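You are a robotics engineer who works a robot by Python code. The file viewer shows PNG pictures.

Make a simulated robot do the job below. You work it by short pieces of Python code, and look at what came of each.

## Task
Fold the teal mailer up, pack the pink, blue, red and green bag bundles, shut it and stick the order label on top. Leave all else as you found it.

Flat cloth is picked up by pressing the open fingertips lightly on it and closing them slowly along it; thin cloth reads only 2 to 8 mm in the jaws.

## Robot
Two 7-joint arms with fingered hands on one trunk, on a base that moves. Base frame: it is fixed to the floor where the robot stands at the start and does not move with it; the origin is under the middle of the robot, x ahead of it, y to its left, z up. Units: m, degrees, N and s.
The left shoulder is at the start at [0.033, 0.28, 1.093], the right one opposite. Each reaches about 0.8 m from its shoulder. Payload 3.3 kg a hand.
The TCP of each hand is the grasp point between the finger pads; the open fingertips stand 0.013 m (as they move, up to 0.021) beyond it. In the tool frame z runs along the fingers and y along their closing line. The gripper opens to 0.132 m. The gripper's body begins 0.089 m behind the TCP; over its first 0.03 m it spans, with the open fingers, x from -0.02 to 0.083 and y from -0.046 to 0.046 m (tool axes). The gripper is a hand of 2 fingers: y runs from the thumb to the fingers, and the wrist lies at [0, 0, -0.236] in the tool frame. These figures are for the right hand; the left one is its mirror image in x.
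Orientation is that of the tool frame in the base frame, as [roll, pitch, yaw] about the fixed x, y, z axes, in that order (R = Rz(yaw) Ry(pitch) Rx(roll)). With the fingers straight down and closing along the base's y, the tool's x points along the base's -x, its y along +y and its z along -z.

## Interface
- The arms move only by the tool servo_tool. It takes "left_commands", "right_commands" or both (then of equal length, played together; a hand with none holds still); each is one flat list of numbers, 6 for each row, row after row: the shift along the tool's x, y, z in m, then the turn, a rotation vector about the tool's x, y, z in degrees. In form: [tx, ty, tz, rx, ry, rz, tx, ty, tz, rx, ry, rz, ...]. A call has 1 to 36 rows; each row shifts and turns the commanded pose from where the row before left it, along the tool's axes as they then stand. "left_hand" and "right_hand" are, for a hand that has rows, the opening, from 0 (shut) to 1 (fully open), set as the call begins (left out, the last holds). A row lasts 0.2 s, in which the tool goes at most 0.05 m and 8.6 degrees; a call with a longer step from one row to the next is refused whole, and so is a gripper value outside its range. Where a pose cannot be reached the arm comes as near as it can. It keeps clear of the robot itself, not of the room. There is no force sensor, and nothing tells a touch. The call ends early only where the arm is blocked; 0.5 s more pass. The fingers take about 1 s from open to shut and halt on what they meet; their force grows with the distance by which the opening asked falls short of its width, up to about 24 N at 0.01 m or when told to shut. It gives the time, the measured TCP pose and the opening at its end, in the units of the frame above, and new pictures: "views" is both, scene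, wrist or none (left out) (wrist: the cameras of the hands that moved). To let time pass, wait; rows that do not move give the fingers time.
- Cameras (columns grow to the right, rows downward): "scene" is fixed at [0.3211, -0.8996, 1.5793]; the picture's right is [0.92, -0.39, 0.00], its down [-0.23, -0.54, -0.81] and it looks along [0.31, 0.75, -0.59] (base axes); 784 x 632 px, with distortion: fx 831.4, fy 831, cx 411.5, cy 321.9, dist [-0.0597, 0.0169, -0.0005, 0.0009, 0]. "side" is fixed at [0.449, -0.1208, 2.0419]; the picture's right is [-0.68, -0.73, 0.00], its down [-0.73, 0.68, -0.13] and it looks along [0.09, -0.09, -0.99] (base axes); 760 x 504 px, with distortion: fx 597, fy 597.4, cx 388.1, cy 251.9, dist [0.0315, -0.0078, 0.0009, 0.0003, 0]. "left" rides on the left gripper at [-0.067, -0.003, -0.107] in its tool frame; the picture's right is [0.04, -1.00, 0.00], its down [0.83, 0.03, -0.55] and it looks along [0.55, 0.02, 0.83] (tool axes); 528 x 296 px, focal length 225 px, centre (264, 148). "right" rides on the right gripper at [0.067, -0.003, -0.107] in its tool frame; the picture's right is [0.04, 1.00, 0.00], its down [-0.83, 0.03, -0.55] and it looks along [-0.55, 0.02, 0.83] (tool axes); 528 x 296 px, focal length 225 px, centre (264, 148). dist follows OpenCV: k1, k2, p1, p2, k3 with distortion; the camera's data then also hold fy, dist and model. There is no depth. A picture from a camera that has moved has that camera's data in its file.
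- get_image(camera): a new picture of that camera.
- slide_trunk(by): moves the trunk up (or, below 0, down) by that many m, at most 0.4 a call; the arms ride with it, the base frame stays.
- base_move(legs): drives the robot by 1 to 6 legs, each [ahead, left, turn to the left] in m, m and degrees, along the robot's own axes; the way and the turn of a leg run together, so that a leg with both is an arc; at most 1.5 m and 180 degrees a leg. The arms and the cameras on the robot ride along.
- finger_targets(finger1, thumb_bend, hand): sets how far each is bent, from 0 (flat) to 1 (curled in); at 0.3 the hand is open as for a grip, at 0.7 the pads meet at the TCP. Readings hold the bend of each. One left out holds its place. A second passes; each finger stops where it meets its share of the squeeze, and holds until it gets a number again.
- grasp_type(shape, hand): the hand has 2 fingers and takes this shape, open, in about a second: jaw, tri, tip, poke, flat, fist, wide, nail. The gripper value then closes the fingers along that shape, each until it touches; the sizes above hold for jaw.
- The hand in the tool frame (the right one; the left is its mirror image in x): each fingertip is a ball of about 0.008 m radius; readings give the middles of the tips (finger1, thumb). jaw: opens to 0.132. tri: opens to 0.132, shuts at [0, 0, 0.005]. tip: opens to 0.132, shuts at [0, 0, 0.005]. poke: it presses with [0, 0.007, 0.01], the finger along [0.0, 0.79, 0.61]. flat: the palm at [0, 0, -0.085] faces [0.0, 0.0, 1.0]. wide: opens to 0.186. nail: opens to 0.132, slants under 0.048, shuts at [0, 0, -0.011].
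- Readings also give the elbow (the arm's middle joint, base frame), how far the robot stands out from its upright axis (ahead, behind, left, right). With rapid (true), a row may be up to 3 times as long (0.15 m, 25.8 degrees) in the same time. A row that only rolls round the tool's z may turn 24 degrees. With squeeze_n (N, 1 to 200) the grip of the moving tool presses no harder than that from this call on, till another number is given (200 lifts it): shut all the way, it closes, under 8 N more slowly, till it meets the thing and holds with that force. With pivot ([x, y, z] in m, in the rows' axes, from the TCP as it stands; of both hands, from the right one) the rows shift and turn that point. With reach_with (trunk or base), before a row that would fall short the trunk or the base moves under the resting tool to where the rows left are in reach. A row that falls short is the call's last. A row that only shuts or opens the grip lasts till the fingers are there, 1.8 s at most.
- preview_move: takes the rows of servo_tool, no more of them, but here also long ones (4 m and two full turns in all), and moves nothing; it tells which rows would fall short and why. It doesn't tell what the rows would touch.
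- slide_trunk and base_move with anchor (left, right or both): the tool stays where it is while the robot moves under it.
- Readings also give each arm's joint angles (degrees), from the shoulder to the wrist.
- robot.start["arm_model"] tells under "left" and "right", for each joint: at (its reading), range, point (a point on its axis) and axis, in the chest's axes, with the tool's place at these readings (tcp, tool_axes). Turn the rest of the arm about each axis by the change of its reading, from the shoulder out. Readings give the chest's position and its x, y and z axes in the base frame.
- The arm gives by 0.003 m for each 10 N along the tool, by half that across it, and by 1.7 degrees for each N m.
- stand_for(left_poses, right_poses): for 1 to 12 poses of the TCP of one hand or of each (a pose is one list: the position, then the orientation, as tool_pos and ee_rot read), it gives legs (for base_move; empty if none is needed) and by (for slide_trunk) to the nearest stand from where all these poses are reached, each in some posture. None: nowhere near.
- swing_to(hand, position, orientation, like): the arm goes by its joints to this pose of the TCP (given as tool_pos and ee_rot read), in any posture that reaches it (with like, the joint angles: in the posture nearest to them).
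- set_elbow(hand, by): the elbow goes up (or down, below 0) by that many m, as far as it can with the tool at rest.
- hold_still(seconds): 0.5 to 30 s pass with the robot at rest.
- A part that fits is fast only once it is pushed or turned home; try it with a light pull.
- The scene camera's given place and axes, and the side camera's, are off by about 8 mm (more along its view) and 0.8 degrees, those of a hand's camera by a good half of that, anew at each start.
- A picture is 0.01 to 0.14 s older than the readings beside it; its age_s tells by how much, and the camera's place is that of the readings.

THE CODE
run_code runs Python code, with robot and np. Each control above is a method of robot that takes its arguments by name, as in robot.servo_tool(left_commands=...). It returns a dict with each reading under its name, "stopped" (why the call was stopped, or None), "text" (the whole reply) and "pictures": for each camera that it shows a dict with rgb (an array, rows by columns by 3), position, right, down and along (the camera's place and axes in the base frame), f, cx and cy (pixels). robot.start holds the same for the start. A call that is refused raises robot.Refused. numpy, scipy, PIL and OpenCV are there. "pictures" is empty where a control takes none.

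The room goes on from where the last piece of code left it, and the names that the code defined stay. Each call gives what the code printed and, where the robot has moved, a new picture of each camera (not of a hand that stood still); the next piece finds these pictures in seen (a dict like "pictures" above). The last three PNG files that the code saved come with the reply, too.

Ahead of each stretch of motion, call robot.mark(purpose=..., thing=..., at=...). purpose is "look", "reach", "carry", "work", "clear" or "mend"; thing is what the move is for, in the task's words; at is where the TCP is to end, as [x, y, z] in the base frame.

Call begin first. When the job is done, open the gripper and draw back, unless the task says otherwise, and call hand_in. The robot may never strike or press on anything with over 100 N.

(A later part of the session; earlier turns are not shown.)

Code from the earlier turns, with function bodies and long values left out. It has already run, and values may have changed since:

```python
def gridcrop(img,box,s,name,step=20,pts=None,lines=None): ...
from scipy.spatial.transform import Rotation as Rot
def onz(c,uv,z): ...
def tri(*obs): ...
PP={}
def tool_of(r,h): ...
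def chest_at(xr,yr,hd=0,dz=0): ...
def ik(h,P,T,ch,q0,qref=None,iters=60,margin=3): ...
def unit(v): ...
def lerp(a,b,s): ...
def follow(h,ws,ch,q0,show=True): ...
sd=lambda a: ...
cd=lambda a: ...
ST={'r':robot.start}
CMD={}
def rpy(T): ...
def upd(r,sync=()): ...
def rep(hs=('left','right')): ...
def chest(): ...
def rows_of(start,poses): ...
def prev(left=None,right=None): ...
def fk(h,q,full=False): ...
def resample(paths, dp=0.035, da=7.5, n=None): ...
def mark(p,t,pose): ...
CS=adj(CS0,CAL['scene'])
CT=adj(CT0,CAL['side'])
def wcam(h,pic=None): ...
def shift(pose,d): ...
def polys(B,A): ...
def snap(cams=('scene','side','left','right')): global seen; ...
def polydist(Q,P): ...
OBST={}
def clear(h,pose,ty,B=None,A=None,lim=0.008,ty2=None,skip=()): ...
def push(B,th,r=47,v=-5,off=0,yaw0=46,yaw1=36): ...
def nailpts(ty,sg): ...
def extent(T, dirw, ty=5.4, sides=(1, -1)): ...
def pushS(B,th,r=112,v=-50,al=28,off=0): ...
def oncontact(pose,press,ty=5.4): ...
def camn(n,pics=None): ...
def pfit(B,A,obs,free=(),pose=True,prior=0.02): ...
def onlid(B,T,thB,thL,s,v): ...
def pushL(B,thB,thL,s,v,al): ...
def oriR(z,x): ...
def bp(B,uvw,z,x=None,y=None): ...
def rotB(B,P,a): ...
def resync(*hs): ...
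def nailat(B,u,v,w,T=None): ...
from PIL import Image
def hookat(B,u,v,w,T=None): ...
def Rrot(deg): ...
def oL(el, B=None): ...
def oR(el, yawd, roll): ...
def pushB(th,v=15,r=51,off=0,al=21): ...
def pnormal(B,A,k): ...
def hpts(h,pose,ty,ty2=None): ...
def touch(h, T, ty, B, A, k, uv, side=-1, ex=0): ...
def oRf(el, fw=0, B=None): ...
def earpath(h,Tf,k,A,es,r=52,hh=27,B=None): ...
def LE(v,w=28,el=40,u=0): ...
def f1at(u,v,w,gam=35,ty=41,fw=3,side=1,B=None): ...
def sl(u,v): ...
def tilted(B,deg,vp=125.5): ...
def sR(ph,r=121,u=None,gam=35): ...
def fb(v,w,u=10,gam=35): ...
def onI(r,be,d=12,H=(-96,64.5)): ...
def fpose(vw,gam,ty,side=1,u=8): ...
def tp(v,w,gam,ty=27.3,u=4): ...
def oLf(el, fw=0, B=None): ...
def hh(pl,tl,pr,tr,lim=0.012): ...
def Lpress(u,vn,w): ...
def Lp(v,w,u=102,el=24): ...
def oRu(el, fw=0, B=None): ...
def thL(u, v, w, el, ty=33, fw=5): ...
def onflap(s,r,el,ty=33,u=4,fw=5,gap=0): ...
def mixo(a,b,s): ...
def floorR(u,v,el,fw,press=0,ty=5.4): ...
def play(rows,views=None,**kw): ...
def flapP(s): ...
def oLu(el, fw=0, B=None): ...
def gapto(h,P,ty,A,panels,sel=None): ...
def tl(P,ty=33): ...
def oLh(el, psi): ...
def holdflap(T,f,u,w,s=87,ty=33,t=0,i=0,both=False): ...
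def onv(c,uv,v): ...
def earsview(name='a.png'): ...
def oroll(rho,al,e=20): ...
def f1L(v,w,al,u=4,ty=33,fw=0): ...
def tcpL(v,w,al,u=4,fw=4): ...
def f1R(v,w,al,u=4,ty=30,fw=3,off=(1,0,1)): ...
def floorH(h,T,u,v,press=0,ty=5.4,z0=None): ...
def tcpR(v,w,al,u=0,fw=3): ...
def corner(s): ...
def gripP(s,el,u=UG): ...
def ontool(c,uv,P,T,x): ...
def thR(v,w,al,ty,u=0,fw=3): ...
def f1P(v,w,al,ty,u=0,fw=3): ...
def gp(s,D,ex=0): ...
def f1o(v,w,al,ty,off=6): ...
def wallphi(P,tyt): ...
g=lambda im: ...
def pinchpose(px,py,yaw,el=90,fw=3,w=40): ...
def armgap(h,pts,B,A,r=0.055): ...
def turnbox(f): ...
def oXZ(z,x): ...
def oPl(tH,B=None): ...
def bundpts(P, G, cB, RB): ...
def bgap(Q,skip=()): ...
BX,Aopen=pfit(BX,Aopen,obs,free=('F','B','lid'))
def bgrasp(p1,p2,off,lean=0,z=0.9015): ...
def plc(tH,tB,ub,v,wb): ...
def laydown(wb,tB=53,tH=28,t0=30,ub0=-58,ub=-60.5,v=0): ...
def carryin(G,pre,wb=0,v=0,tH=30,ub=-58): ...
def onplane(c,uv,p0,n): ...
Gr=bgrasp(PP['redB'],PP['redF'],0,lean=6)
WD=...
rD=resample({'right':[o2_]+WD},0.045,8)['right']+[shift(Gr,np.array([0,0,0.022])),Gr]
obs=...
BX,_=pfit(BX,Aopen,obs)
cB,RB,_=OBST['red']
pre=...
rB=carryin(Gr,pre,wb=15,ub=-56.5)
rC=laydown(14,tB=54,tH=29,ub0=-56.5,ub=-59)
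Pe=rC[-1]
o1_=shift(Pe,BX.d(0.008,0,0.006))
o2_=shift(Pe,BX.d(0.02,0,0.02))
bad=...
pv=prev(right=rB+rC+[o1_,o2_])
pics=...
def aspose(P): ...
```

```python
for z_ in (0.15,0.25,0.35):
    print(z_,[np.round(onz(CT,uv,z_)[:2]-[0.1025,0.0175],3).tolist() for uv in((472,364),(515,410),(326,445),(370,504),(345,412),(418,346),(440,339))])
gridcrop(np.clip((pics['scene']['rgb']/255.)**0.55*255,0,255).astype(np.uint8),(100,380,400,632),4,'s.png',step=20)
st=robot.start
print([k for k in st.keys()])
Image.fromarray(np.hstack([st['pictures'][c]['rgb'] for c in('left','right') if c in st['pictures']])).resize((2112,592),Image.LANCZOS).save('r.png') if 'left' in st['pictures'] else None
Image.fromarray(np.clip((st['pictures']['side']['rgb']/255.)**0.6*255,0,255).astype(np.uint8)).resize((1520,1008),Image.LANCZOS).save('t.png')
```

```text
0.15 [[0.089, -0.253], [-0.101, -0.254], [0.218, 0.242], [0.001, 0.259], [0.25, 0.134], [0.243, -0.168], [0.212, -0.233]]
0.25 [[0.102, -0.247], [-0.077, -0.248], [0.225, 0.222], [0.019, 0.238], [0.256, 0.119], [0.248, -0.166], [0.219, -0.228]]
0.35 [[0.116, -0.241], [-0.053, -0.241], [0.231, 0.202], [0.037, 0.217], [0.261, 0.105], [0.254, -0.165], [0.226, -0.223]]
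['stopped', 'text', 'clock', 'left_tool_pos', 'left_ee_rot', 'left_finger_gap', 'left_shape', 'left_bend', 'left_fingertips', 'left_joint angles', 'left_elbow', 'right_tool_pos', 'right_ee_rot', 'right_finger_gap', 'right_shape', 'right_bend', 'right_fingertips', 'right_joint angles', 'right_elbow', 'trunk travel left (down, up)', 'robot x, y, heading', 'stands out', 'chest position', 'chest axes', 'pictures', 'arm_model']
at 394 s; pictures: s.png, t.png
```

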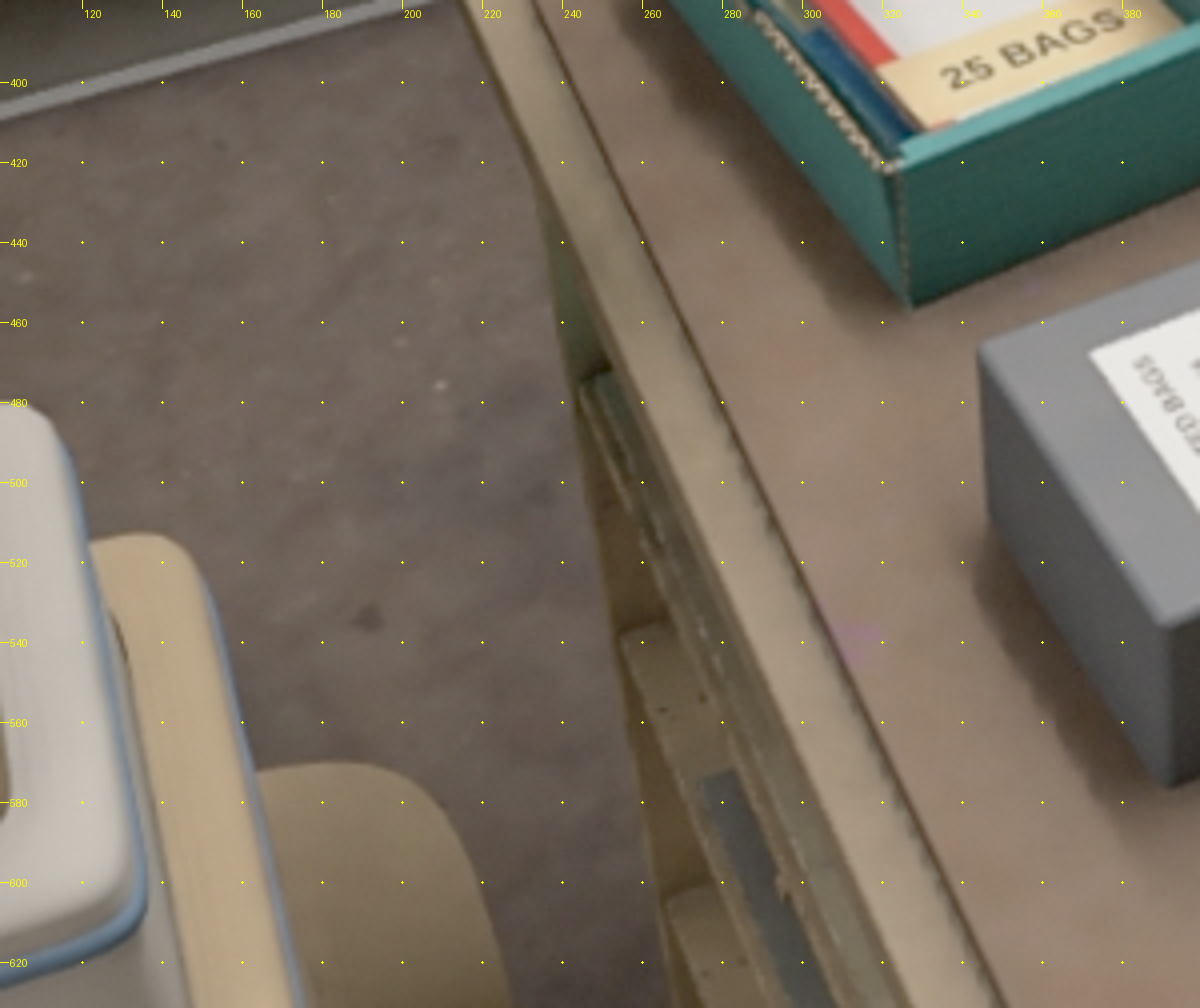

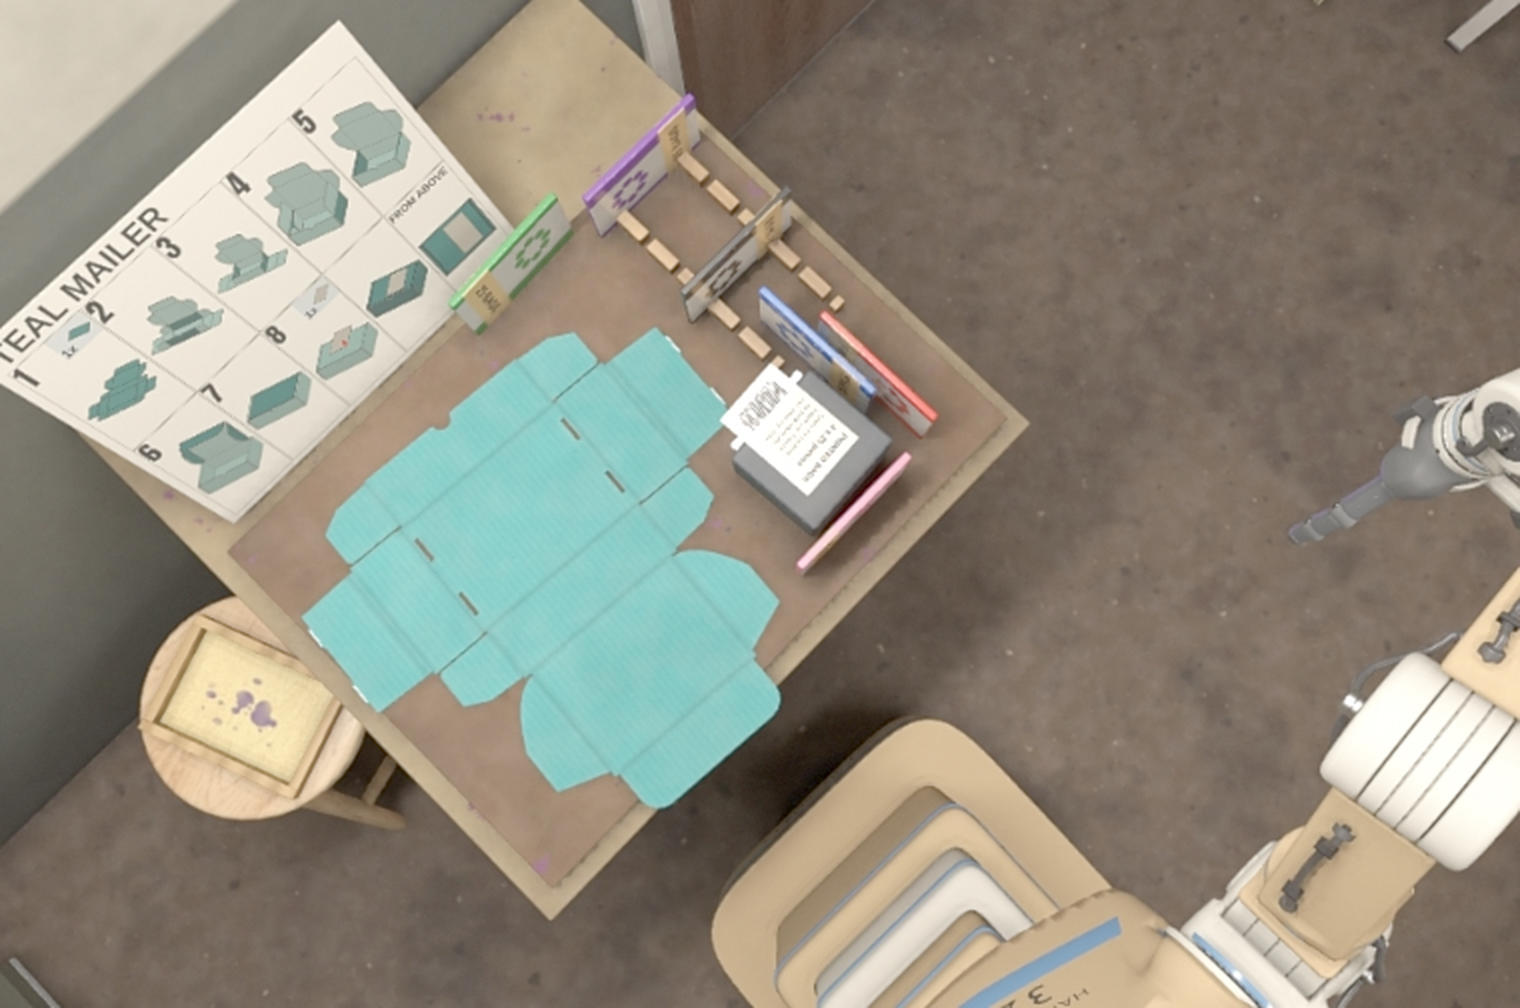

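```python
print(robot.start['stands out'],ST['r']['stands out'])
def basegap(x,y,hd):
    C=np.array([[0.172,0.177],[0.172,-0.177],[-0.222,0.177],[-0.222,-0.177]]);R2=np.array([[cd(hd),-sd(hd)],[sd(hd),cd(hd)]]);Wc=C@R2.T+[x,y]
    return (0.424-0.05*Wc[:,1]-Wc[:,0]-0.08).min()
print(basegap(0.1025,0.0175,0),basegap(0.1025,0.0175,45),basegap(0.1025,-0.06,60))
q0=np.array([120,30,-130,60,-60,30,-20.])
res=[]
for hd in (50,60,70,80,90):
  for y in (-0.25,-0.15,-0.05):
    x=0.05
    while basegap(x+0.005,y,hd)>0.012: x+=0.005
    chx=chest_at(x,y,hd)
    for ln in (-15,0,15):
      for tilt_ in (5,):
        G=bgrasp(PP['greenL'],PP['greenR'],0,lean=ln);G=(G[0],Rot.from_rotvec([0,-np.radians(tilt_),0]).as_matrix()@G[1])
        best=None
        for qs in (q0,np.array([90,80,-100,50,-50,20,0.]),np.array([110,100,-140,40,-50,60,20.])):
            q,e,pts=ik('right',G[0],G[1],chx,qs,iters=50)
            q2,e2,_=ik('right',G[0]+np.array([-0.01,0,0.04]),G[1],chx,q,iters=30)
            if best is None or e+e2<best[0]: best=(e+e2,q,pts)
        if best[0]<0.01: print(hd,round(x,3),y,ln,'err %.4f'%best[0],best[1].round(0),'elbow',best[2][3].round(2),'sh',best[2][1].round(2))
```

```text
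[0.431, 0.28, 0.541, 0.657] [0.467, 0.302, 0.632, 0.334]
0.059775000000000036 -0.005978489938808437 0.0021906850576082354
70 0.1 -0.05 -15 err 0.0000 [  5. 108. -80.  30.  19.  78.  -4.] elbow [ 0.65 -0.21  1.15] sh [ 0.38 -0.11  1.09]
70 0.1 -0.05 0 err 0.0000 [-21. 114. -80.  34.  46.  66.  24.] elbow [ 0.65 -0.17  1.17] sh [ 0.38 -0.11  1.09]
80 0.125 -0.15 -15 err 0.0000 [  10.  114. -113.   41.   66.   57.   36.] elbow [ 0.68 -0.23  1.18] sh [ 0.41 -0.16  1.09]
80 0.125 -0.15 0 err 0.0000 [ 10. 120. -58.  56. -57.  48. -49.] elbow [ 0.67 -0.21  1.21] sh [ 0.41 -0.16  1.09]
80 0.12 -0.05 -15 err 0.0000 [  36.  114. -100.   34.  -34.   76.  -53.] elbow [ 0.66 -0.16  1.17] sh [ 0.4  -0.06  1.09]
80 0.12 -0.05 0 err 0.0000 [ 21. 117. -80.  44. -54.  58. -61.] elbow [ 0.67 -0.14  1.19] sh [ 0.4  -0.06  1.09]
90 0.155 -0.25 -15 err 0.0000 [ 44. 128. -78.  68. -54.  46. -44.] elbow [ 0.68 -0.31  1.22] sh [ 0.43 -0.21  1.09]
90 0.155 -0.25 0 err 0.0000 [ 24. 127. -69.  71. -54.  42. -36.] elbow [ 0.68 -0.26  1.24] sh [ 0.43 -0.21  1.09]
90 0.15 -0.15 -15 err 0.0000 [ 49. 129. -94.  55. -56.  56. -61.] elbow [ 0.67 -0.23  1.2 ] sh [ 0.43 -0.11  1.09]
90 0.15 -0.15 0 err 0.0000 [ 36. 130. -86.  66. -55.  44. -50.] elbow [ 0.67 -0.2   1.23] sh [ 0.43 -0.11  1.09]
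90 0.15 -0.15 15 err 0.0000 [ 19. 128. -78.  72. -54.  38. -40.] elbow [ 0.68 -0.15  1.24] sh [ 0.43 -0.11  1.09]
90 0.145 -0.05 -15 err 0.0000 [  56.  126. -124.   36.  -34.   77.  -59.] elbow [ 0.67 -0.14  1.17] sh [ 0.42 -0.01  1.09]
90 0.145 -0.05 0 err 0.0000 [  46.  127. -104.   47.  -56.   54.  -68.] elbow [ 0.67 -0.12  1.2 ] sh [ 0.42 -0.01  1.09]
90 0.145 -0.05 15 err 0.0000 [ 34. 128. -96.  63. -55.  39. -55.] elbow [ 0.67 -0.1   1.23] sh [ 0.42 -0.01  1.09]
at 394 s; pictures: none, as the robot has not moved
```

```python
sBL=tri((CS,(494.5,270)),(CT,(117,260.5)));sTR=tri((CS,(769,231)),(CT,(169,10.5)));print(sBL,sTR)
sBR=onz(CS,(664,405),0.80);print('foot near green',sBR.round(3))
ns=unit(np.cross(sBR-sBL[0],sTR[0]-sBL[0]));ns*=-np.sign(ns[0]);print('normal',ns.round(2))
def arcleg(a,b):
    th=b[2]-a[2];d=np.array(b[:2])-np.array(a[:2]);m=a[2]+th/2;k=1 if abs(th)<1e-6 else np.radians(th/2)/sd(th/2)
    return [float(k*(d[0]*cd(m)+d[1]*sd(m))),float(k*(-d[0]*sd(m)+d[1]*cd(m))),float(th)]
def arcpts(a,leg,n=12):
    out=[];x,y,h=a
    for i in range(n):
        m=h+leg[2]/n/2;x+=(leg[0]*cd(m)-leg[1]*sd(m))/n;y+=(leg[0]*sd(m)+leg[1]*cd(m))/n;h+=leg[2]/n;out.append((x,y,h))
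    return out
S_a=tuple(ST['r']['robot x, y, heading']);S_b=(0.115,-0.14,80);leg=arcleg(S_a,S_b);print(S_a,leg)
Gg=bgrasp(PP['greenL'],PP['greenR'],0,lean=-10);Gg=(Gg[0],Rot.from_rotvec([0,-np.radians(3),0]).as_matrix()@Gg[1])
nm,Q,rr=hpts('right',Gg,21.7);print('sheet gap',(((Q-sBL[0])@ns)-rr).min().round(3),clear('right',Gg,21.7,lim=0.03,skip=('green',)))
for Axyz,tl_ in (((0.70,-0.27,0.985),18),((0.72,-0.26,0.975),22)):
    A_=(np.array(Axyz),Rot.from_rotvec([0,-np.radians(tl_-3),0]).as_matrix()@Gg[1])
    print('--',Axyz)
    W=[CMD['right'],(CMD['right'][0]+BX.d(0.01,0.03,0.045),mixo(CMD['right'][1],A_[1],0.2)),(np.array([0.58,-0.22,0.975]),mixo(CMD['right'][1],A_[1],0.7)),A_]
    q=follow('right',W,chest(),ST['r']['right_joint angles'],show=False);print([round(e,4) for _,e in q]);q=q[-1][0]
    for i,S in enumerate(arcpts(S_a,leg)):
        q,e,pts=ik('right',A_[0],A_[1],chest_at(*S),q,iters=30)
        if i%2: print(np.round(S,3),'gap %.3f'%basegap(*S),q.round(0),'%.4f'%e,'lid %.3f'%armgap('right',pts,BX,Aopen,0.065)[0],pts[3].round(2))
    follow('right',[A_,shift(Gg,np.array([-0.01,0,0.05])),Gg],chest_at(*S_b),q)
print(ST['r']['left_elbow'])
```

```text
(array([0.9366, 0.1972, 0.8005]), np.float64(0.0009447143986746354)) (array([ 1.1075, -0.2132,  1.0593]), np.float64(0.000589215057592906))
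foot near green [ 0.997 -0.215  0.8  ]
normal [-0.91 -0.13  0.39]
(0.1025, 0.0175, -0.3) [-0.09925211555087117, -0.14011537614993072, 80.3]
sheet gap 0.074 []
-- (0.7, -0.27, 0.985)
[np.float64(0.0), np.float64(0.0), np.float64(0.0), np.float64(0.0)]
[ 0.089 -0.008 13.083] gap 0.055 [ 132.   39. -122.   67.  -76.   26.  -56.] 0.0000 lid 0.165 [ 0.42 -0.39  1.23]
[ 0.081 -0.035 26.467] gap 0.036 [ 149.   59. -131.   87.  -81.   19.  -47.] 0.0000 lid 0.165 [ 0.45 -0.43  1.22]
[ 0.08  -0.064 39.85 ] gap 0.023 [ 167.   73. -144.   97.  -81.   11.  -39.] 0.0956 lid 0.121 [ 0.5  -0.43  1.18]
[ 0.086 -0.092 53.233] gap 0.017 [ 167.   83. -144.   80.  -81.    4.  -51.] 0.2283 lid 0.095 [ 0.58 -0.37  1.13]
[ 0.097 -0.118 66.617] gap 0.017 [  68.   95. -144.    8.  -81.  112. -120.] 0.2661 lid 0.139 [ 0.63 -0.33  1.07]
[ 0.115 -0.14  80.   ] gap 0.025 [ 49. 144. -66.  89. -81.  41. -61.] 0.1340 lid 0.153 [ 0.56 -0.33  1.25]
    0 [ 0.7   -0.27   0.985] [ 49. 144. -66.  89. -81.  41. -61.] err 0.1340 elbow [ 0.56 -0.33  1.25]
    1 [ 0.911 -0.194  0.951] [  9. 121. -69.  45. -47.  71. -50.] err 0.1107 elbow [ 0.65 -0.2   1.22]
    2 [ 0.921 -0.194  0.901] [ 12. 115. -70.  44. -44.  66. -48.] err 0.0000 elbow [ 0.67 -0.21  1.19]
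-- (0.72, -0.26, 0.975)
[np.float64(0.0), np.float64(0.0), np.float64(0.0), np.float64(0.0)]
[ 0.089 -0.008 13.083] gap 0.055 [ 128.   40. -116.   68.  -73.   19.  -55.] 0.0000 lid 0.147 [ 0.43 -0.39  1.21]
[ 0.081 -0.035 26.467] gap 0.036 [ 140.   61. -121.   87.  -81.   12.  -46.] 0.0000 lid 0.147 [ 0.46 -0.43  1.2 ]
[ 0.08  -0.064 39.85 ] gap 0.023 [ 167.   75. -144.   97.  -81.    7.  -41.] 0.0673 lid 0.119 [ 0.5  -0.44  1.17]
[ 0.086 -0.092 53.233] gap 0.017 [ 167.   84. -144.   79.  -81.    1.  -54.] 0.1971 lid 0.097 [ 0.58 -0.37  1.13]
[ 0.097 -0.118 66.617] gap 0.017 [  71.   94. -144.    8.  -81.  112. -121.] 0.2627 lid 0.132 [ 0.63 -0.32  1.07]
[ 0.115 -0.14  80.   ] gap 0.025 [ 58. 144. -60. 104. -81.  25. -45.] 0.1181 lid 0.114 [ 0.56 -0.36  1.23]
    0 [ 0.72  -0.26   0.975] [ 58. 144. -60. 104. -81.  25. -45.] err 0.1182 elbow [ 0.56 -0.35  1.23]
    1 [ 0.911 -0.194  0.951] [  9. 121. -69.  45. -48.  71. -51.] err 0.0942 elbow [ 0.66 -0.2   1.22]
    2 [ 0.921 -0.194  0.901] [ 12. 115. -70.  44. -44.  66. -48.] err 0.0000 elbow [ 0.67 -0.21  1.19]
[0.1568, 0.5914, 1.0916]
at 394 s; pictures: none, as the robot has not moved
```

```python
def xf(P,a,b):
    # pose P, held by a robot standing at a, after the robot has gone to b
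    R_=Rot.from_euler('z',b[2]-a[2],degrees=True).as_matrix();return (np.array([b[0],b[1],0])+R_@(P[0]-np.array([a[0],a[1],0])),R_@P[1])
tiltx=lambda P,d:(P[0],Rot.from_rotvec([0,-np.radians(d),0]).as_matrix()@P[1])
Hov=tiltx(shift(Gg,np.array([-0.012,0,0.075])),5)
Lift=[shift(Gg,np.array([-0.004,0,0.04])),tiltx(shift(Gg,np.array([-0.015,0,0.085])),4),tiltx(shift(Gg,np.array([-0.03,0,0.128])),12)]
f_=lambda P:xf(P,S_b,S_a)
H0=f_(Hov);print(H0[0].round(3),H0[1].round(2))
C_=CMD['right']
WO=[(C_[0]+BX.d(0.008,0.03,0.045),mixo(C_[1],H0[1],0.08)),(np.array([0.53,-0.26,0.972]),mixo(C_[1],H0[1],0.3)),(np.array([0.46,-0.52,0.978]),mixo(C_[1],H0[1],0.6)),(np.array([0.33,-0.69,0.978]),mixo(C_[1],H0[1],0.85)),H0]
rO=resample({'right':[C_]+WO},0.048,8)['right'];print(len(rO))
res=follow('right',[C_]+WO+[f_(Gg)]+[f_(P) for P in Lift],chest(),ST['r']['right_joint angles'])
pv=prev(right=rO+[f_(Gg)]+[f_(P) for P in Lift])
for S in arcpts(S_a,leg,8): 
    P=xf(H0,S_a,S);print(np.round(P[0],3),clear('right',P,21.7,BX,Aopen,lim=0.06))
```

```text
[ 0.183 -0.775  0.976] [[-0.95 -0.25  0.19]
 [-0.28  0.96 -0.09]
 [-0.16 -0.14 -0.98]]
19
    0 [ 0.538 -0.029  0.901] [ 130.   -5. -111.  107.  -68.    1.   12.] err 0.0000 elbow [ 0.38 -0.2   1.25]
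    1 [ 0.536 -0.06   0.946] [ 137.    1. -110.  110.  -68.    8.   15.] err 0.0000 elbow [ 0.36 -0.24  1.29]
    2 [ 0.53  -0.26   0.972] [ 144.   37. -117.  124.  -75.   10.    9.] err 0.0000 elbow [ 0.31 -0.41  1.27]
    3 [ 0.46  -0.52   0.978] [ 167.   72. -144.  104.  -81.    8.  -23.] err 0.0852 elbow [ 0.2  -0.53  1.19]
    4 [ 0.33  -0.69   0.978] [ 167.   81. -144.   34.  -81.    0.  -80.] err 0.1804 elbow [ 0.18 -0.54  1.14]
    5 [ 0.183 -0.775  0.976] [ 167.   78. -144.    8.  -81.  -21.  -95.] err 0.1815 elbow [ 0.19 -0.54  1.16]
    6 [ 0.185 -0.786  0.901] [ 167.   85. -144.    8.  -81.  -19.  -97.] err 0.1638 elbow [ 0.18 -0.55  1.13]
    7 [ 0.185 -0.782  0.941] [ 167.   81. -144.    8.  -81.  -20.  -96.] err 0.1602 elbow [ 0.18 -0.54  1.15]
    8 [ 0.183 -0.772  0.986] [ 167.   77. -144.    8.  -81.  -21.  -95.] err 0.1852 elbow [ 0.19 -0.54  1.17]
    9 [ 0.18  -0.757  1.029] [ 167.   72. -144.    8.  -81.  -23.  -94.] err 0.2021 elbow [ 0.2  -0.53  1.19]
right hand would fall short: row 10, 11, 12, 13, 14, 15, 16, 17, 18, 19, 20, 21, 22, 23 (row 10: joint 1, 5 at its end (1 is at the shoulder); short by 0.024 m and 2.0 degrees; another posture of the arm reaches the last pose; with reach_with the robot looks for a place from which the rows are in reach)
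right fingertips at the last pose, as now bent (base frame): [[0.175, -0.739, 1.01], [0.185, -0.779, 1.021]]
[ 0.309 -0.767  0.976] []
[ 0.432 -0.737  0.976] []
[ 0.547 -0.687  0.976] []
[ 0.652 -0.617  0.976] []
[ 0.744 -0.53   0.976] []
[ 0.818 -0.428  0.976] ['black/ftip 49']
[ 0.874 -0.315  0.976] ['purple/ttip 53']
[ 0.909 -0.194  0.976] ['green/ttip 53']
at 394 s; pictures: scene, side
```

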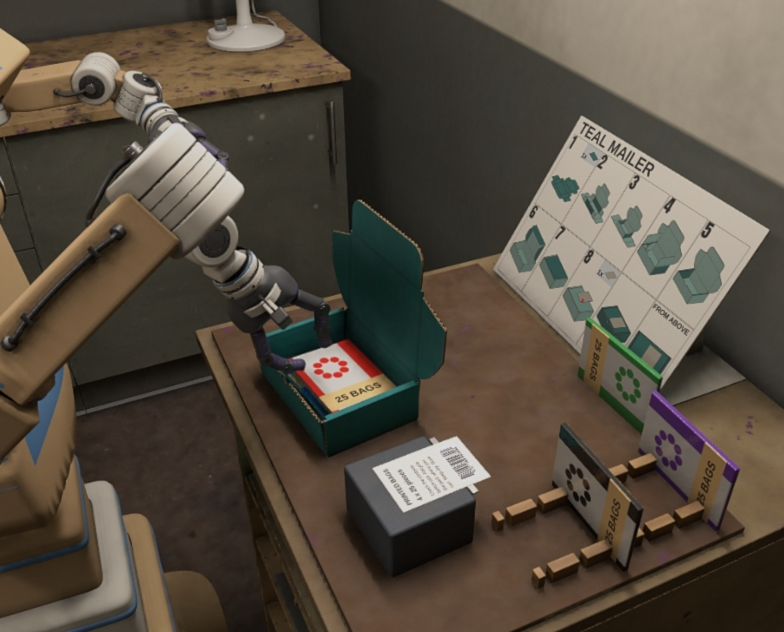

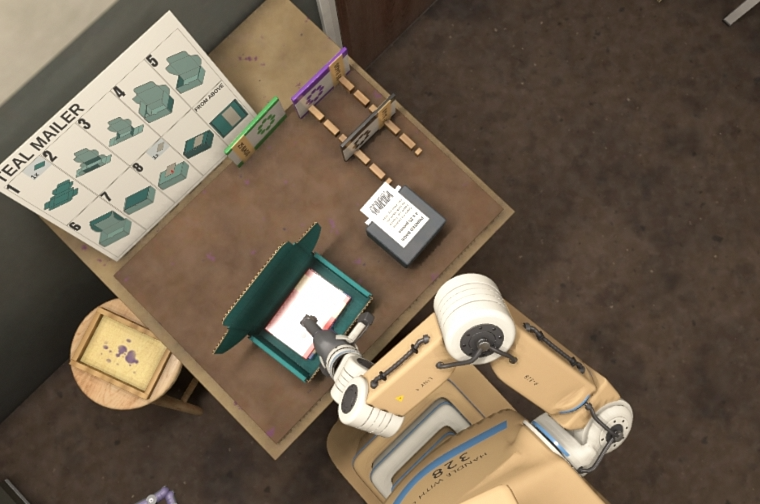

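```python
chb=chest_at(*S_b)
qg,e,_=ik('right',Gg[0],Gg[1],chb,[10,118,-70,44,-45,66,-48],iters=60);print(qg.round(0),e)
qh,e,_=ik('right',Hov[0],Hov[1],chb,qg,iters=60);print(qh.round(0),e)
follow('right',[Hov,Gg]+Lift,chb,qh)
def jpath(h,qa,qb,ch,n=10):
    out=[]
    for f in np.linspace(0,1,n+1):
        p,t,pts,_=fk(h,np.array(qa)*(1-f)+np.array(qb)*f,True);out.append(((ch[0]+ch[1]@p,ch[1]@t),ch[0]+pts@ch[1].T))
    return out
Up=(np.array([0.535,-0.085,0.975]),mixo(C_[1],H0[1],0.08))
qu=follow('right',[C_,Up],chest(),ST['r']['right_joint angles'],show=False)[-1][0];print(qu.round(0))
for P,pts in jpath('right',qu,qh,chest()): print(P[0].round(3),P[1][:,2].round(2),'elbow',pts[3].round(2),clear('right',P,21.7,BX,Aopen,lim=0.04))
```

```text
[ 13. 116. -71.  45. -42.  66. -46.] 3.4262729134292644e-16
[ 17. 128. -68.  55. -50.  62. -50.] 4.147489452623036e-16
    0 [ 0.909 -0.194  0.976] [ 17. 128. -68.  55. -50.  62. -50.] err 0.0000 elbow [ 0.63 -0.22  1.25]
    1 [ 0.921 -0.194  0.901] [ 13. 116. -71.  45. -43.  66. -47.] err 0.0000 elbow [ 0.67 -0.21  1.19]
    2 [ 0.917 -0.194  0.941] [  9. 120. -71.  45. -42.  71. -46.] err 0.0000 elbow [ 0.66 -0.2   1.21]
    3 [ 0.906 -0.194  0.986] [ 15. 129. -69.  53. -48.  66. -49.] err 0.0000 elbow [ 0.63 -0.22  1.25]
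    4 [ 0.891 -0.194  1.029] [ 26. 139. -62.  68. -56.  52. -50.] err 0.0000 elbow [ 0.59 -0.25  1.28]
[ 141.    7. -110.  112.  -69.   12.   12.]
[ 0.535 -0.085  0.975] [ 0.48 -0.04 -0.88] elbow [ 0.35 -0.26  1.3 ] []
[ 0.532 -0.089  0.94 ] [ 0.24  0.15 -0.96] elbow [ 0.38 -0.32  1.25] []
[ 0.535 -0.111  0.906] [ 0.07  0.34 -0.94] elbow [ 0.39 -0.38  1.19] ['F/ftip 21', 'eFL/ttip 25', 'sL/ttip 23', 'tL/ttip 22', 'iL/ttip 21']
[ 0.538 -0.156  0.868] [-0.02  0.52 -0.85] elbow [ 0.37 -0.44  1.13] ['F/ftip 2', 'eFL/ftip 2', 'sL/ftip -0', 'tL/ftip 2', 'iL/ftip 6', 'printer/tmid 21']
[ 0.532 -0.224  0.823] [-0.02  0.64 -0.77] elbow [ 0.33 -0.48  1.09] ['table/ttip 2', 'mat/ttip -7', 'printer/tprox -44']
[ 0.506 -0.313  0.778] [ 0.06  0.69 -0.72] elbow [ 0.28 -0.52  1.06] ['table/ttip -45', 'mat/fdist -12', 'printer/tmid 17']
[ 0.454 -0.417  0.746] [ 0.17  0.66 -0.73] elbow [ 0.22 -0.54  1.06] ['table/tmid -29', 'mat/palm 16']
[ 0.38  -0.526  0.742] [ 0.25  0.55 -0.79] elbow [ 0.16 -0.55  1.09] []
[ 0.298 -0.63   0.779] [ 0.28  0.37 -0.88] elbow [ 0.12 -0.55  1.13] []
[ 0.228 -0.715  0.862] [ 0.26  0.15 -0.95] elbow [ 0.11 -0.53  1.19] []
[ 0.193 -0.77   0.98 ] [ 0.19 -0.09 -0.98] elbow [ 0.12 -0.5   1.25] []
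at 394 s; pictures: none, as the robot has not moved
```

```python
print('wall',[onz(CT,uv,0.0)[:2].round(2).tolist() for uv in((372,66),(433,2))],'table right edge',[onz(CT,uv,0.8)[:2].round(3).tolist() for uv in((514,212),(292,2))])
def tryplan(name,Sb,G,Wout):
    f=lambda P:xf(P,Sb,S_a)
    Hv=tiltx(shift(G,np.array([-0.012,0,0.075])),5);L_=tiltx(shift(G,np.array([-0.03,0,0.125])),10)
    W=Wout+[f(Hv),f(G),f(L_)]+Wout[::-1]
    r_=robot.preview_move(right_commands=rows_of(CMD['right'],W));print(name,r_['text'].split('\n')[0][:260])
for Sb,ln in (((0.115,-0.14,80),-10),((0.15,-0.33,88),-30),((0.155,-0.45,88),-45),((0.16,-0.52,88),-55)):
    G=tiltx(bgrasp(PP['greenL'],PP['greenR'],0,lean=ln),3);He=xf(G,Sb,S_a)
    for k_,(z2,z3) in enumerate((((0.85,-0.1,-0.5),(0.8,-0.35,-0.5)),((0.9,0.1,-0.35),(0.9,0,-0.35)))):
        W=[(np.array([0.55,-0.10,0.965]),oXZ((0.6,0,-0.8),(0.1,-1,0))),(np.array([0.66,-0.42,0.975]),oXZ(z2,(0,-1,-0.1))),(np.array([0.56,-0.68,0.975]),oXZ(z3,(-0.3,-0.7,-0.6)))]
        tryplan('%s %d %d'%(Sb,ln,k_),Sb,G,W)
for Sb,ln in (((0.60,-0.77,90),-30),((0.55,-0.77,85),-35),((0.48,-0.78,80),-40)):
    G=bgrasp(PP['greenL'],PP['greenR'],0,lean=ln);print(np.round(xf(G,Sb,S_a)[0],3),np.round(xf(G,Sb,S_a)[1],2).tolist())
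    tryplan('side %s %d'%(Sb,ln),Sb,G,[(np.array([0.54,-0.10,0.975]),oXZ((0.55,0,-0.83),(0.1,-1,0)))])
    G=bgrasp(PP['greenR'],PP['greenL'],0,lean=-ln)
    tryplan('side flip %s %d'%(Sb,ln),Sb,G,[(np.array([0.54,-0.10,0.975]),oXZ((0.55,0,-0.83),(0.1,-1,0)))])
```

```text
wall [[1.17, -0.71], [1.2, -1.04]] table right edge [[0.447, -0.479], [1.115, -0.449]]
(0.115, -0.14, 80) -10 0 every row is in reach
(0.115, -0.14, 80) -10 1 every row is in reach
(0.15, -0.33, 88) -30 0 every row is in reach
(0.15, -0.33, 88) -30 1 every row is in reach
(0.155, -0.45, 88) -45 0 every row is in reach
(0.155, -0.45, 88) -45 1 every row is in reach
(0.16, -0.52, 88) -55 0 every row is in reach
(0.16, -0.52, 88) -55 1 every row is in reach
[ 0.675 -0.307  0.901] [[-0.86, -0.08, 0.5], [-0.07, 1.0, 0.04], [-0.5, -0.0, -0.87]]
side (0.6, -0.77, 90) -30 every row is in reach
side flip (0.6, -0.77, 90) -30 every row is in reach
[ 0.705 -0.306  0.901] [[-0.81, -0.17, 0.57], [-0.14, 0.99, 0.1], [-0.57, -0.0, -0.82]]
side (0.55, -0.77, 85) -35 every row is in reach
side flip (0.55, -0.77, 85) -35 every row is in reach
[ 0.752 -0.319  0.9  ] [[-0.74, -0.26, 0.62], [-0.2, 0.97, 0.16], [-0.64, -0.0, -0.77]]
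side (0.48, -0.78, 80) -40 every row is in reach
side flip (0.48, -0.78, 80) -40 every row is in reach
at 394 s; pictures: scene, side
```

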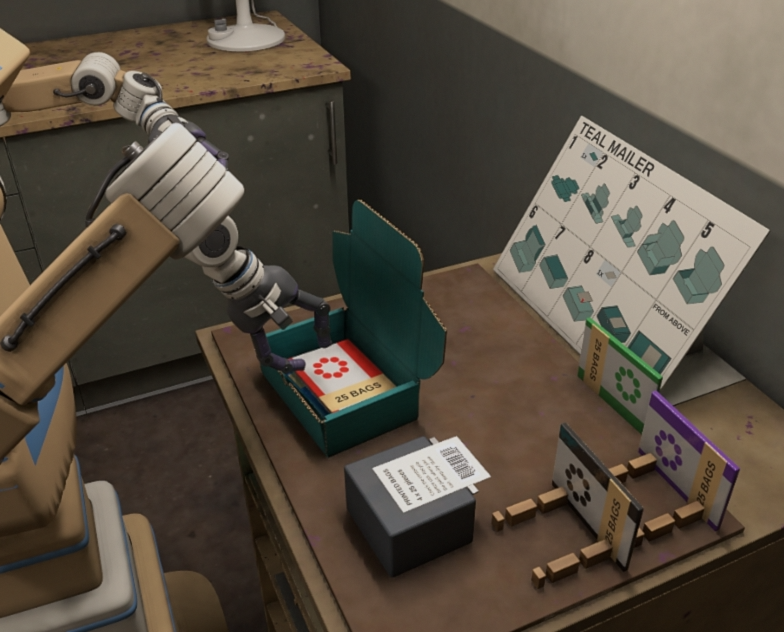

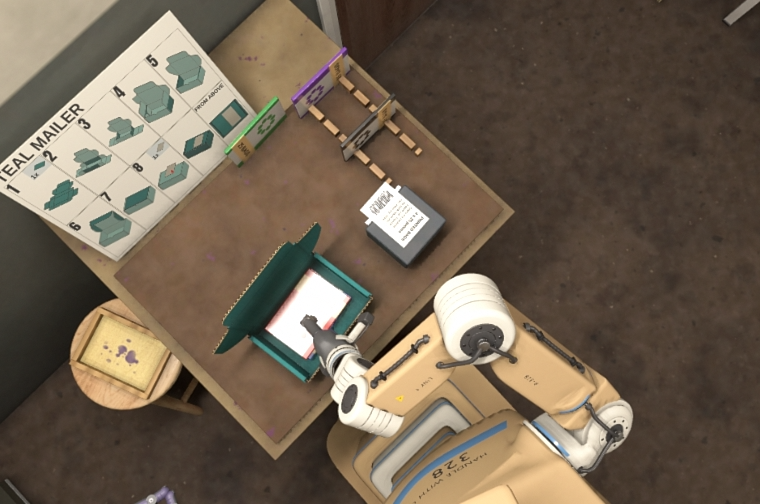

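```python
S_b=(0.125,-0.22,82);leg=arcleg(S_a,S_b);print(leg,[round(basegap(*S),3) for S in arcpts(S_a,leg)])
Gg=tiltx(bgrasp(PP['greenL'],PP['greenR'],0,lean=-20),3)
f_=lambda P:xf(P,S_b,S_a)
Hov=tiltx(shift(Gg,np.array([-0.01,-0.004,0.07])),6);Lf=tiltx(shift(Gg,np.array([-0.025,-0.01,0.125])),14)
H0=f_(Hov);print(H0[0].round(3),H0[1][:,2].round(2))
def outpath(ex,He,z=0.972):
    Wp=[(0.537,-0.075,0.958),(0.575,-0.28,z),(0.555,-0.51,z),(0.42,-0.70,z)];fr=(0.06,0.28,0.52,0.78);k=(0.2,0.8,1,0.75)
    W=[]
    for p,f,kk in zip(Wp,fr,k):
        T=mixo(C_[1],He[1],f);dirn=unit(np.array([1,-0.35*f/0.5,0]));W.append((np.array(p)+dirn*0.0012*ex*kk,Rot.from_rotvec(np.cross([0,0,-1.],dirn)*np.radians(ex*kk)).as_matrix()@T))
    return W
for ex in (10,18,26,34):
    W=outpath(ex,H0);rO=resample({'right':[C_]+W+[H0]},0.048,8)['right']
    a=robot.preview_move(right_commands=rows_of(C_,rO+[f_(Gg),f_(Lf)]))['text'].split('\n')[0][:150]
    Wb=outpath(ex,f_(Lf),1.0)[::-1]
    b=robot.preview_move(right_commands=rows_of(C_,W+[H0,f_(Gg),f_(Lf)]+Wb))['text'].split('\n')[0][:150]
    print(ex,len(rO),a,'|',b)
```

```text
[-0.15097305869372515, -0.21214059567347646, 82.3] [np.float64(0.07), np.float64(0.062), np.float64(0.054), np.float64(0.047), np.float64(0.041), np.float64(0.035), np.float64(0.031), np.float64(0.027), np.float64(0.025), np.float64(0.023), np.float64(0.023), np.float64(0.023)]
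[ 0.229 -0.759  0.971] [ 0.35 -0.07 -0.93]
10 20 right hand would fall short: row 13, 14, 15, 16, 17, 18, 19, 20, 21, 22 (row 13: joint 1, 5 at its end (1 is at the shoulder); short by 0.029 m and 3. | right hand would fall short: row 4, 5, 6, 7, 8, 9 (row 4: joint 1, 5 at its end (1 is at the shoulder); short by 0.157 m and 14.0 degrees; another pos
18 21 every row is in reach | right hand would fall short: row 11 (row 11: joint 2, 5 at its end (1 is at the shoulder); short by 0.154 m and 14.0 degrees; another posture of the a
26 21 every row is in reach | every row is in reach
34 21 every row is in reach | every row is in reach
at 394 s; pictures: scene, side
```

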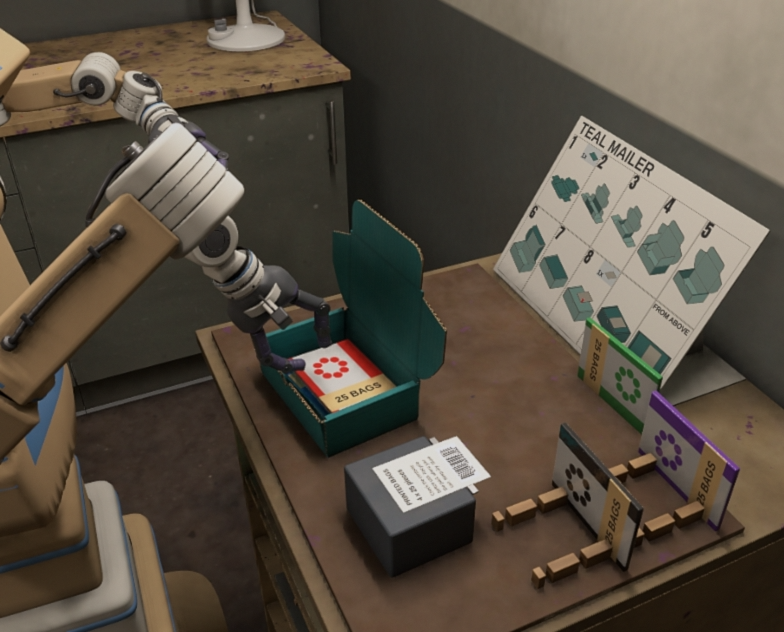

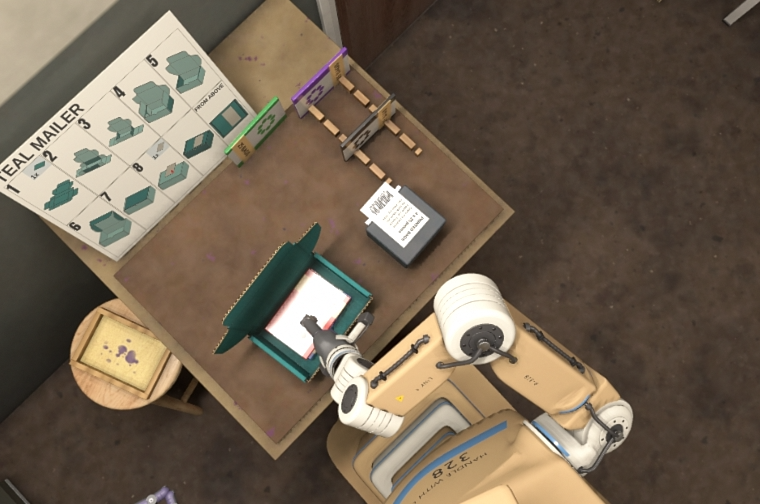

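```python
W=outpath(30,H0);rO=resample({'right':[C_]+W+[H0]},0.047,8)['right'];bad=False
for P in rO:
    c=clear('right',P,21.7,BX,Aopen,lim=0.02)
    if c: print(P[0].round(3),c);bad|=any(int(x.split()[-1])<8 for x in c)
pv=prev(right=rO+[f_(Gg),f_(Lf)])
if 'every row' in pv['text'] and not bad:
    mark('reach','green bag bundle',Gg)
    r=play({'right':rO})
    rep();print(r['right_elbow'],r['stands out'])
    q=np.array(r['right_joint angles'],float);Pm=tool_of(r,'right')
    for S in arcpts(S_a,leg,8):
        chx=chest_at(*S);p,t,pts,_=fk('right',q,True);pts=chx[0]+pts@chx[1].T
        Q=np.array([pts[1]*(1-t)+pts[3]*t for t in np.linspace(0,1,5)])
        print(np.round(S,2),'fore/lid %.3f'%armgap('right',pts,BX,Aopen,0.07)[0],'upper/lid %.3f'%min((polydist(Q,P)-0.08).min() for P in polys(BX,Aopen).values()),'low z %.2f'%pts[:,2].min(),clear('right',xf(Pm,S_a,S),21.7,BX,Aopen,lim=0.04))
```

```text
every row is in reach
right fingertips at the last pose, as now bent (base frame): [[0.217, -0.727, 1.006], [0.226, -0.767, 1.018]]
left [0.4979 0.3372 0.9919]  dev mm [-2.1 -2.8  1.9] deg [ 0.3  0.1 -0. ] gap 0.0001 q [103.1, 91.8, -94.3, 109.1, -34.5, 47.3, -21.9] tips [[-0.0003, 0.0029, 0.0038], [0.0, -0.0073, 0.0053]]
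right [ 0.2277 -0.7568  0.9603]  dev mm [ -1.3   2.1 -10.9] deg [ 0.6 -0.1  0.3] gap 0.0252 q [35.1, 120.2, -52.6, 48.2, -77.8, 46.0, -67.4] tips [[0.0001, 0.0211, 0.0059], [-0.0006, -0.0205, 0.0051]]
[0.0871, -0.5254, 1.2113] [0.431, 0.302, 0.628, 0.838]
[ 0.09 -0.01  9.99] fore/lid 0.566 upper/lid 0.353 low z 1.09 []
[ 0.07 -0.04 20.27] fore/lid 0.530 upper/lid 0.330 low z 1.09 []
[ 0.07 -0.07 30.56] fore/lid 0.492 upper/lid 0.304 low z 1.09 []
[ 0.07 -0.11 40.85] fore/lid 0.440 upper/lid 0.278 low z 1.09 []
[ 0.08 -0.14 51.14] fore/lid 0.375 upper/lid 0.252 low z 1.09 []
[ 0.09 -0.17 61.42] fore/lid 0.308 upper/lid 0.225 low z 1.09 ['black/ftip 39']
[ 0.1  -0.2  71.71] fore/lid 0.251 upper/lid 0.201 low z 1.09 ['purple/ttip 37']
[ 0.13 -0.22 82.  ] fore/lid 0.196 upper/lid 0.162 low z 1.09 ['green/ttip 37']
at 399 s; pictures: scene, right, side
```

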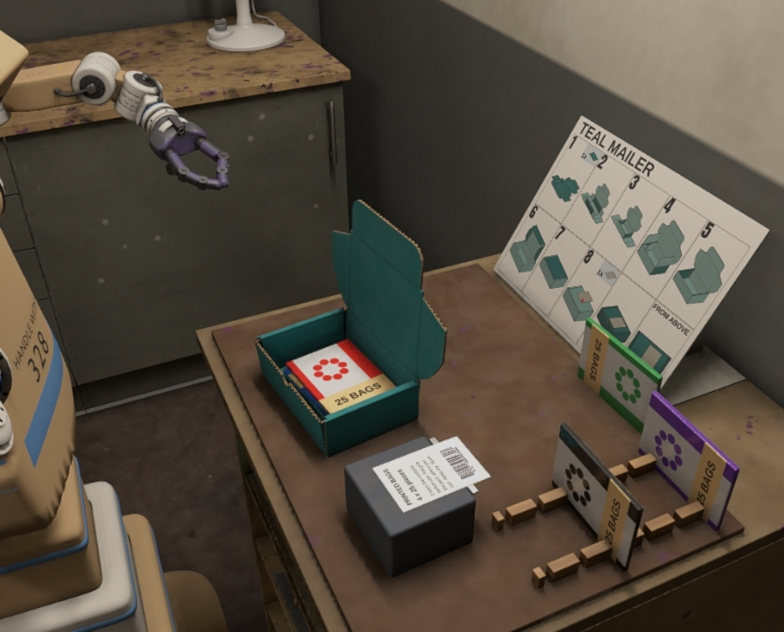

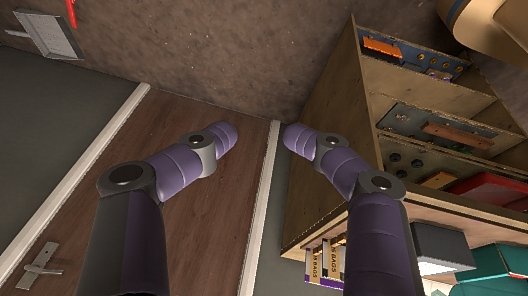

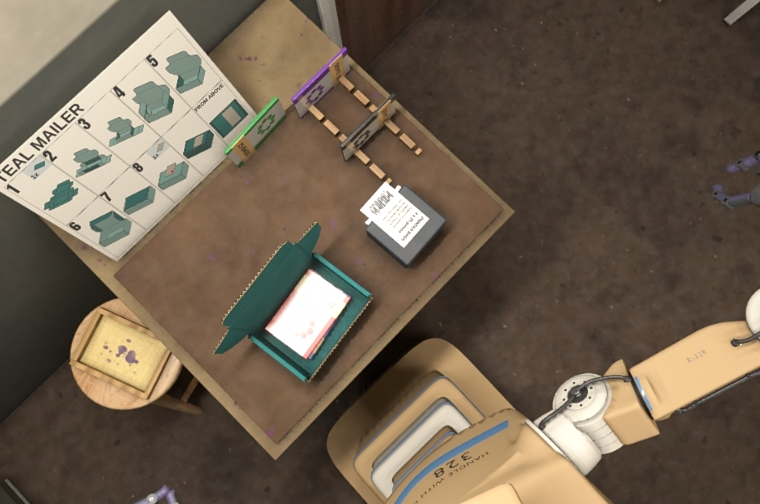

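```python
S_a=tuple(ST['r']['robot x, y, heading']);leg=arcleg(S_a,S_b);print(S_a,leg)
mark('reach','green bag bundle',Gg)
r=upd(robot.base_move(legs=[leg]))
print(r['stopped'],r['robot x, y, heading'],r['clock']);print(r['text'].split('\n')[0])
S_n=tuple(r['robot x, y, heading'])
for h in('left','right'): CMD[h]=xf(CMD[h],S_a,S_n)
rep()
pics=snap()
Image.fromarray(pics['right']['rgb']).resize((1056,592),Image.LANCZOS).save('r.png')
```

```text
(0.1025, 0.0175, -0.3) [-0.15097305869372515, -0.21214059567347646, 82.3]
None [0.13, -0.2183, 82.9] 403.1
clock: 403.1
left [-0.1332  0.2126  0.9922]  dev mm [10.  -2.   2.2] deg [-0.1  0.2 -0.3] gap 0.0001 q [103.0, 91.7, -94.4, 109.1, -34.5, 47.3, -21.9] tips [[-0.0003, 0.0029, 0.0038], [0.0, -0.0073, 0.0053]]
right [ 0.9183 -0.1911  0.9616]  dev mm [ 2.4 -6.4 -9.6] deg [ 0.1  0.4 -0.3] gap 0.0252 q [34.8, 120.1, -52.6, 48.1, -77.8, 46.2, -67.4] tips [[0.0001, 0.0211, 0.0059], [-0.0006, -0.0205, 0.0051]]
at 403 s; pictures: scene, right, left, side, r.png
```

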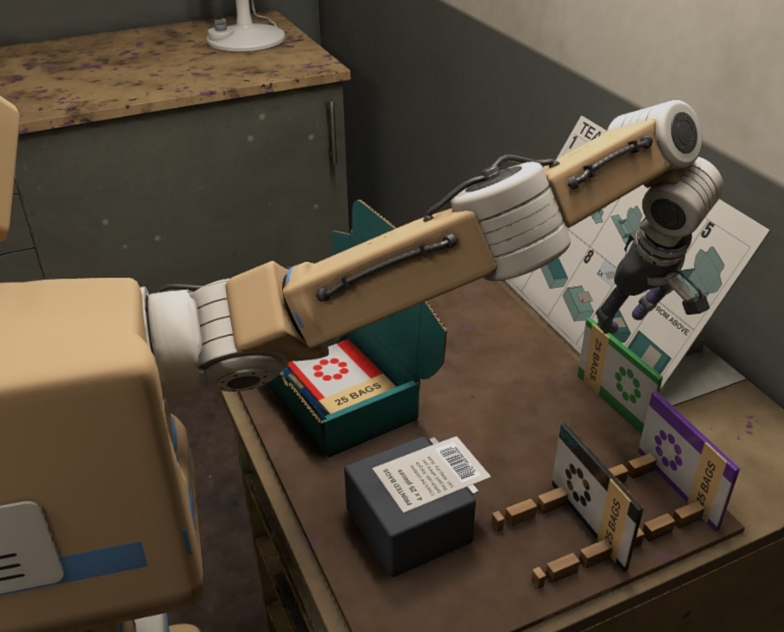

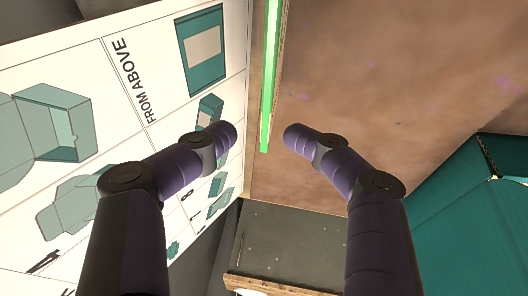

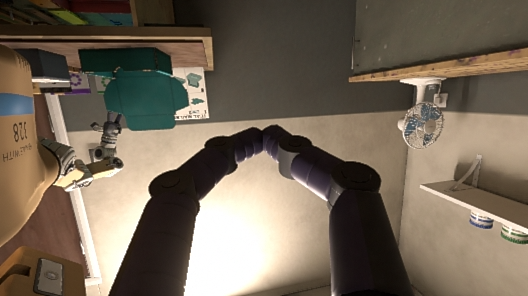

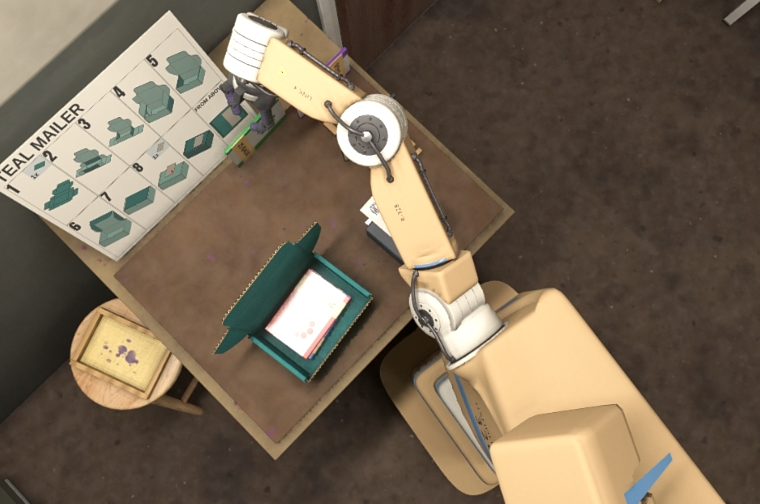

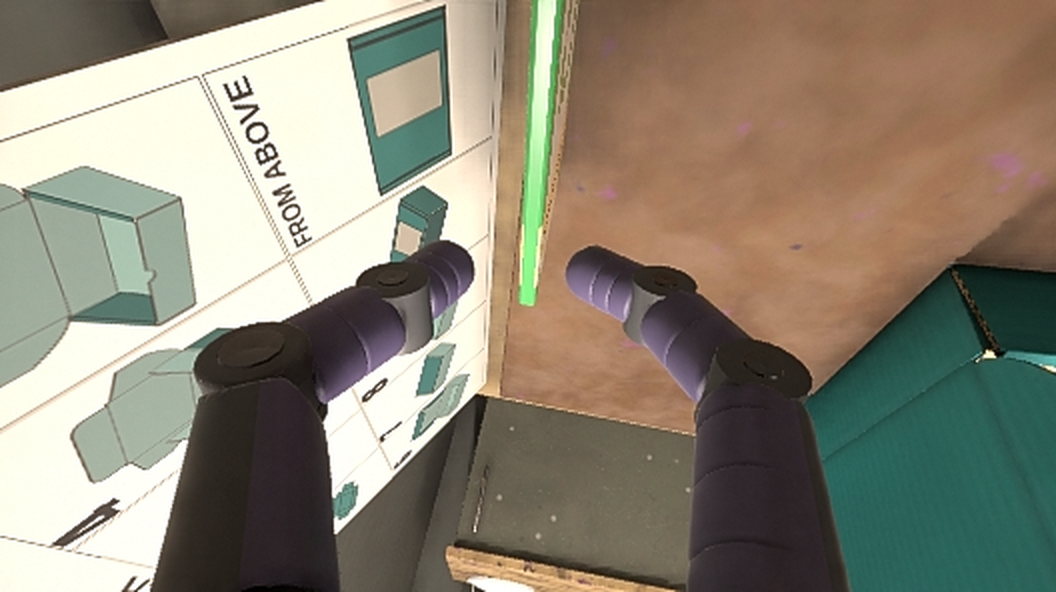

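```python
cr_=wcam('right')
print([onz(cr_,uv,0.911).round(4).tolist() for uv in((263.5,151),(267.5,80),(272.5,2))],PP['greenL'],PP['greenR'])
print(tri((cr_,(263.5,151.5)),(CS,(588,320))))
resync('right','left')
Gg=tiltx(bgrasp(PP['greenL'],PP['greenR'],0,lean=-20,z=0.8985),3)
rG=[lerp(CMD['right'],Gg,0.4),lerp(CMD['right'],Gg,0.75),Gg]
print([clear('right',P,21.7,lim=0.012) for P in rG]);pv=prev(right=rG)
gridcrop(pics['right']['rgb'],(150,0,260,170),7,'r.png',step=10)
gridcrop(robot.start['pictures']['scene']['rgb'],(540,260,700,400),7,'s.png',step=20)
```

```text
[[0.9123, -0.1154, 0.911], [0.9216, -0.1955, 0.911], [0.9268, -0.2424, 0.911]] [ 0.9146 -0.1196  0.9105] [ 0.9278 -0.2664  0.913 ]
(array([ 0.912 , -0.1211,  0.9128]), np.float64(0.0024390505209528125))
[[], ['green/ttip 8'], ['green/ftip 8']]
every row is in reach
right fingertips at the last pose, as now bent (base frame): [[0.9, -0.196, 0.891], [0.942, -0.192, 0.894]]
at 403 s; pictures: scene, side, r.png, s.png
```

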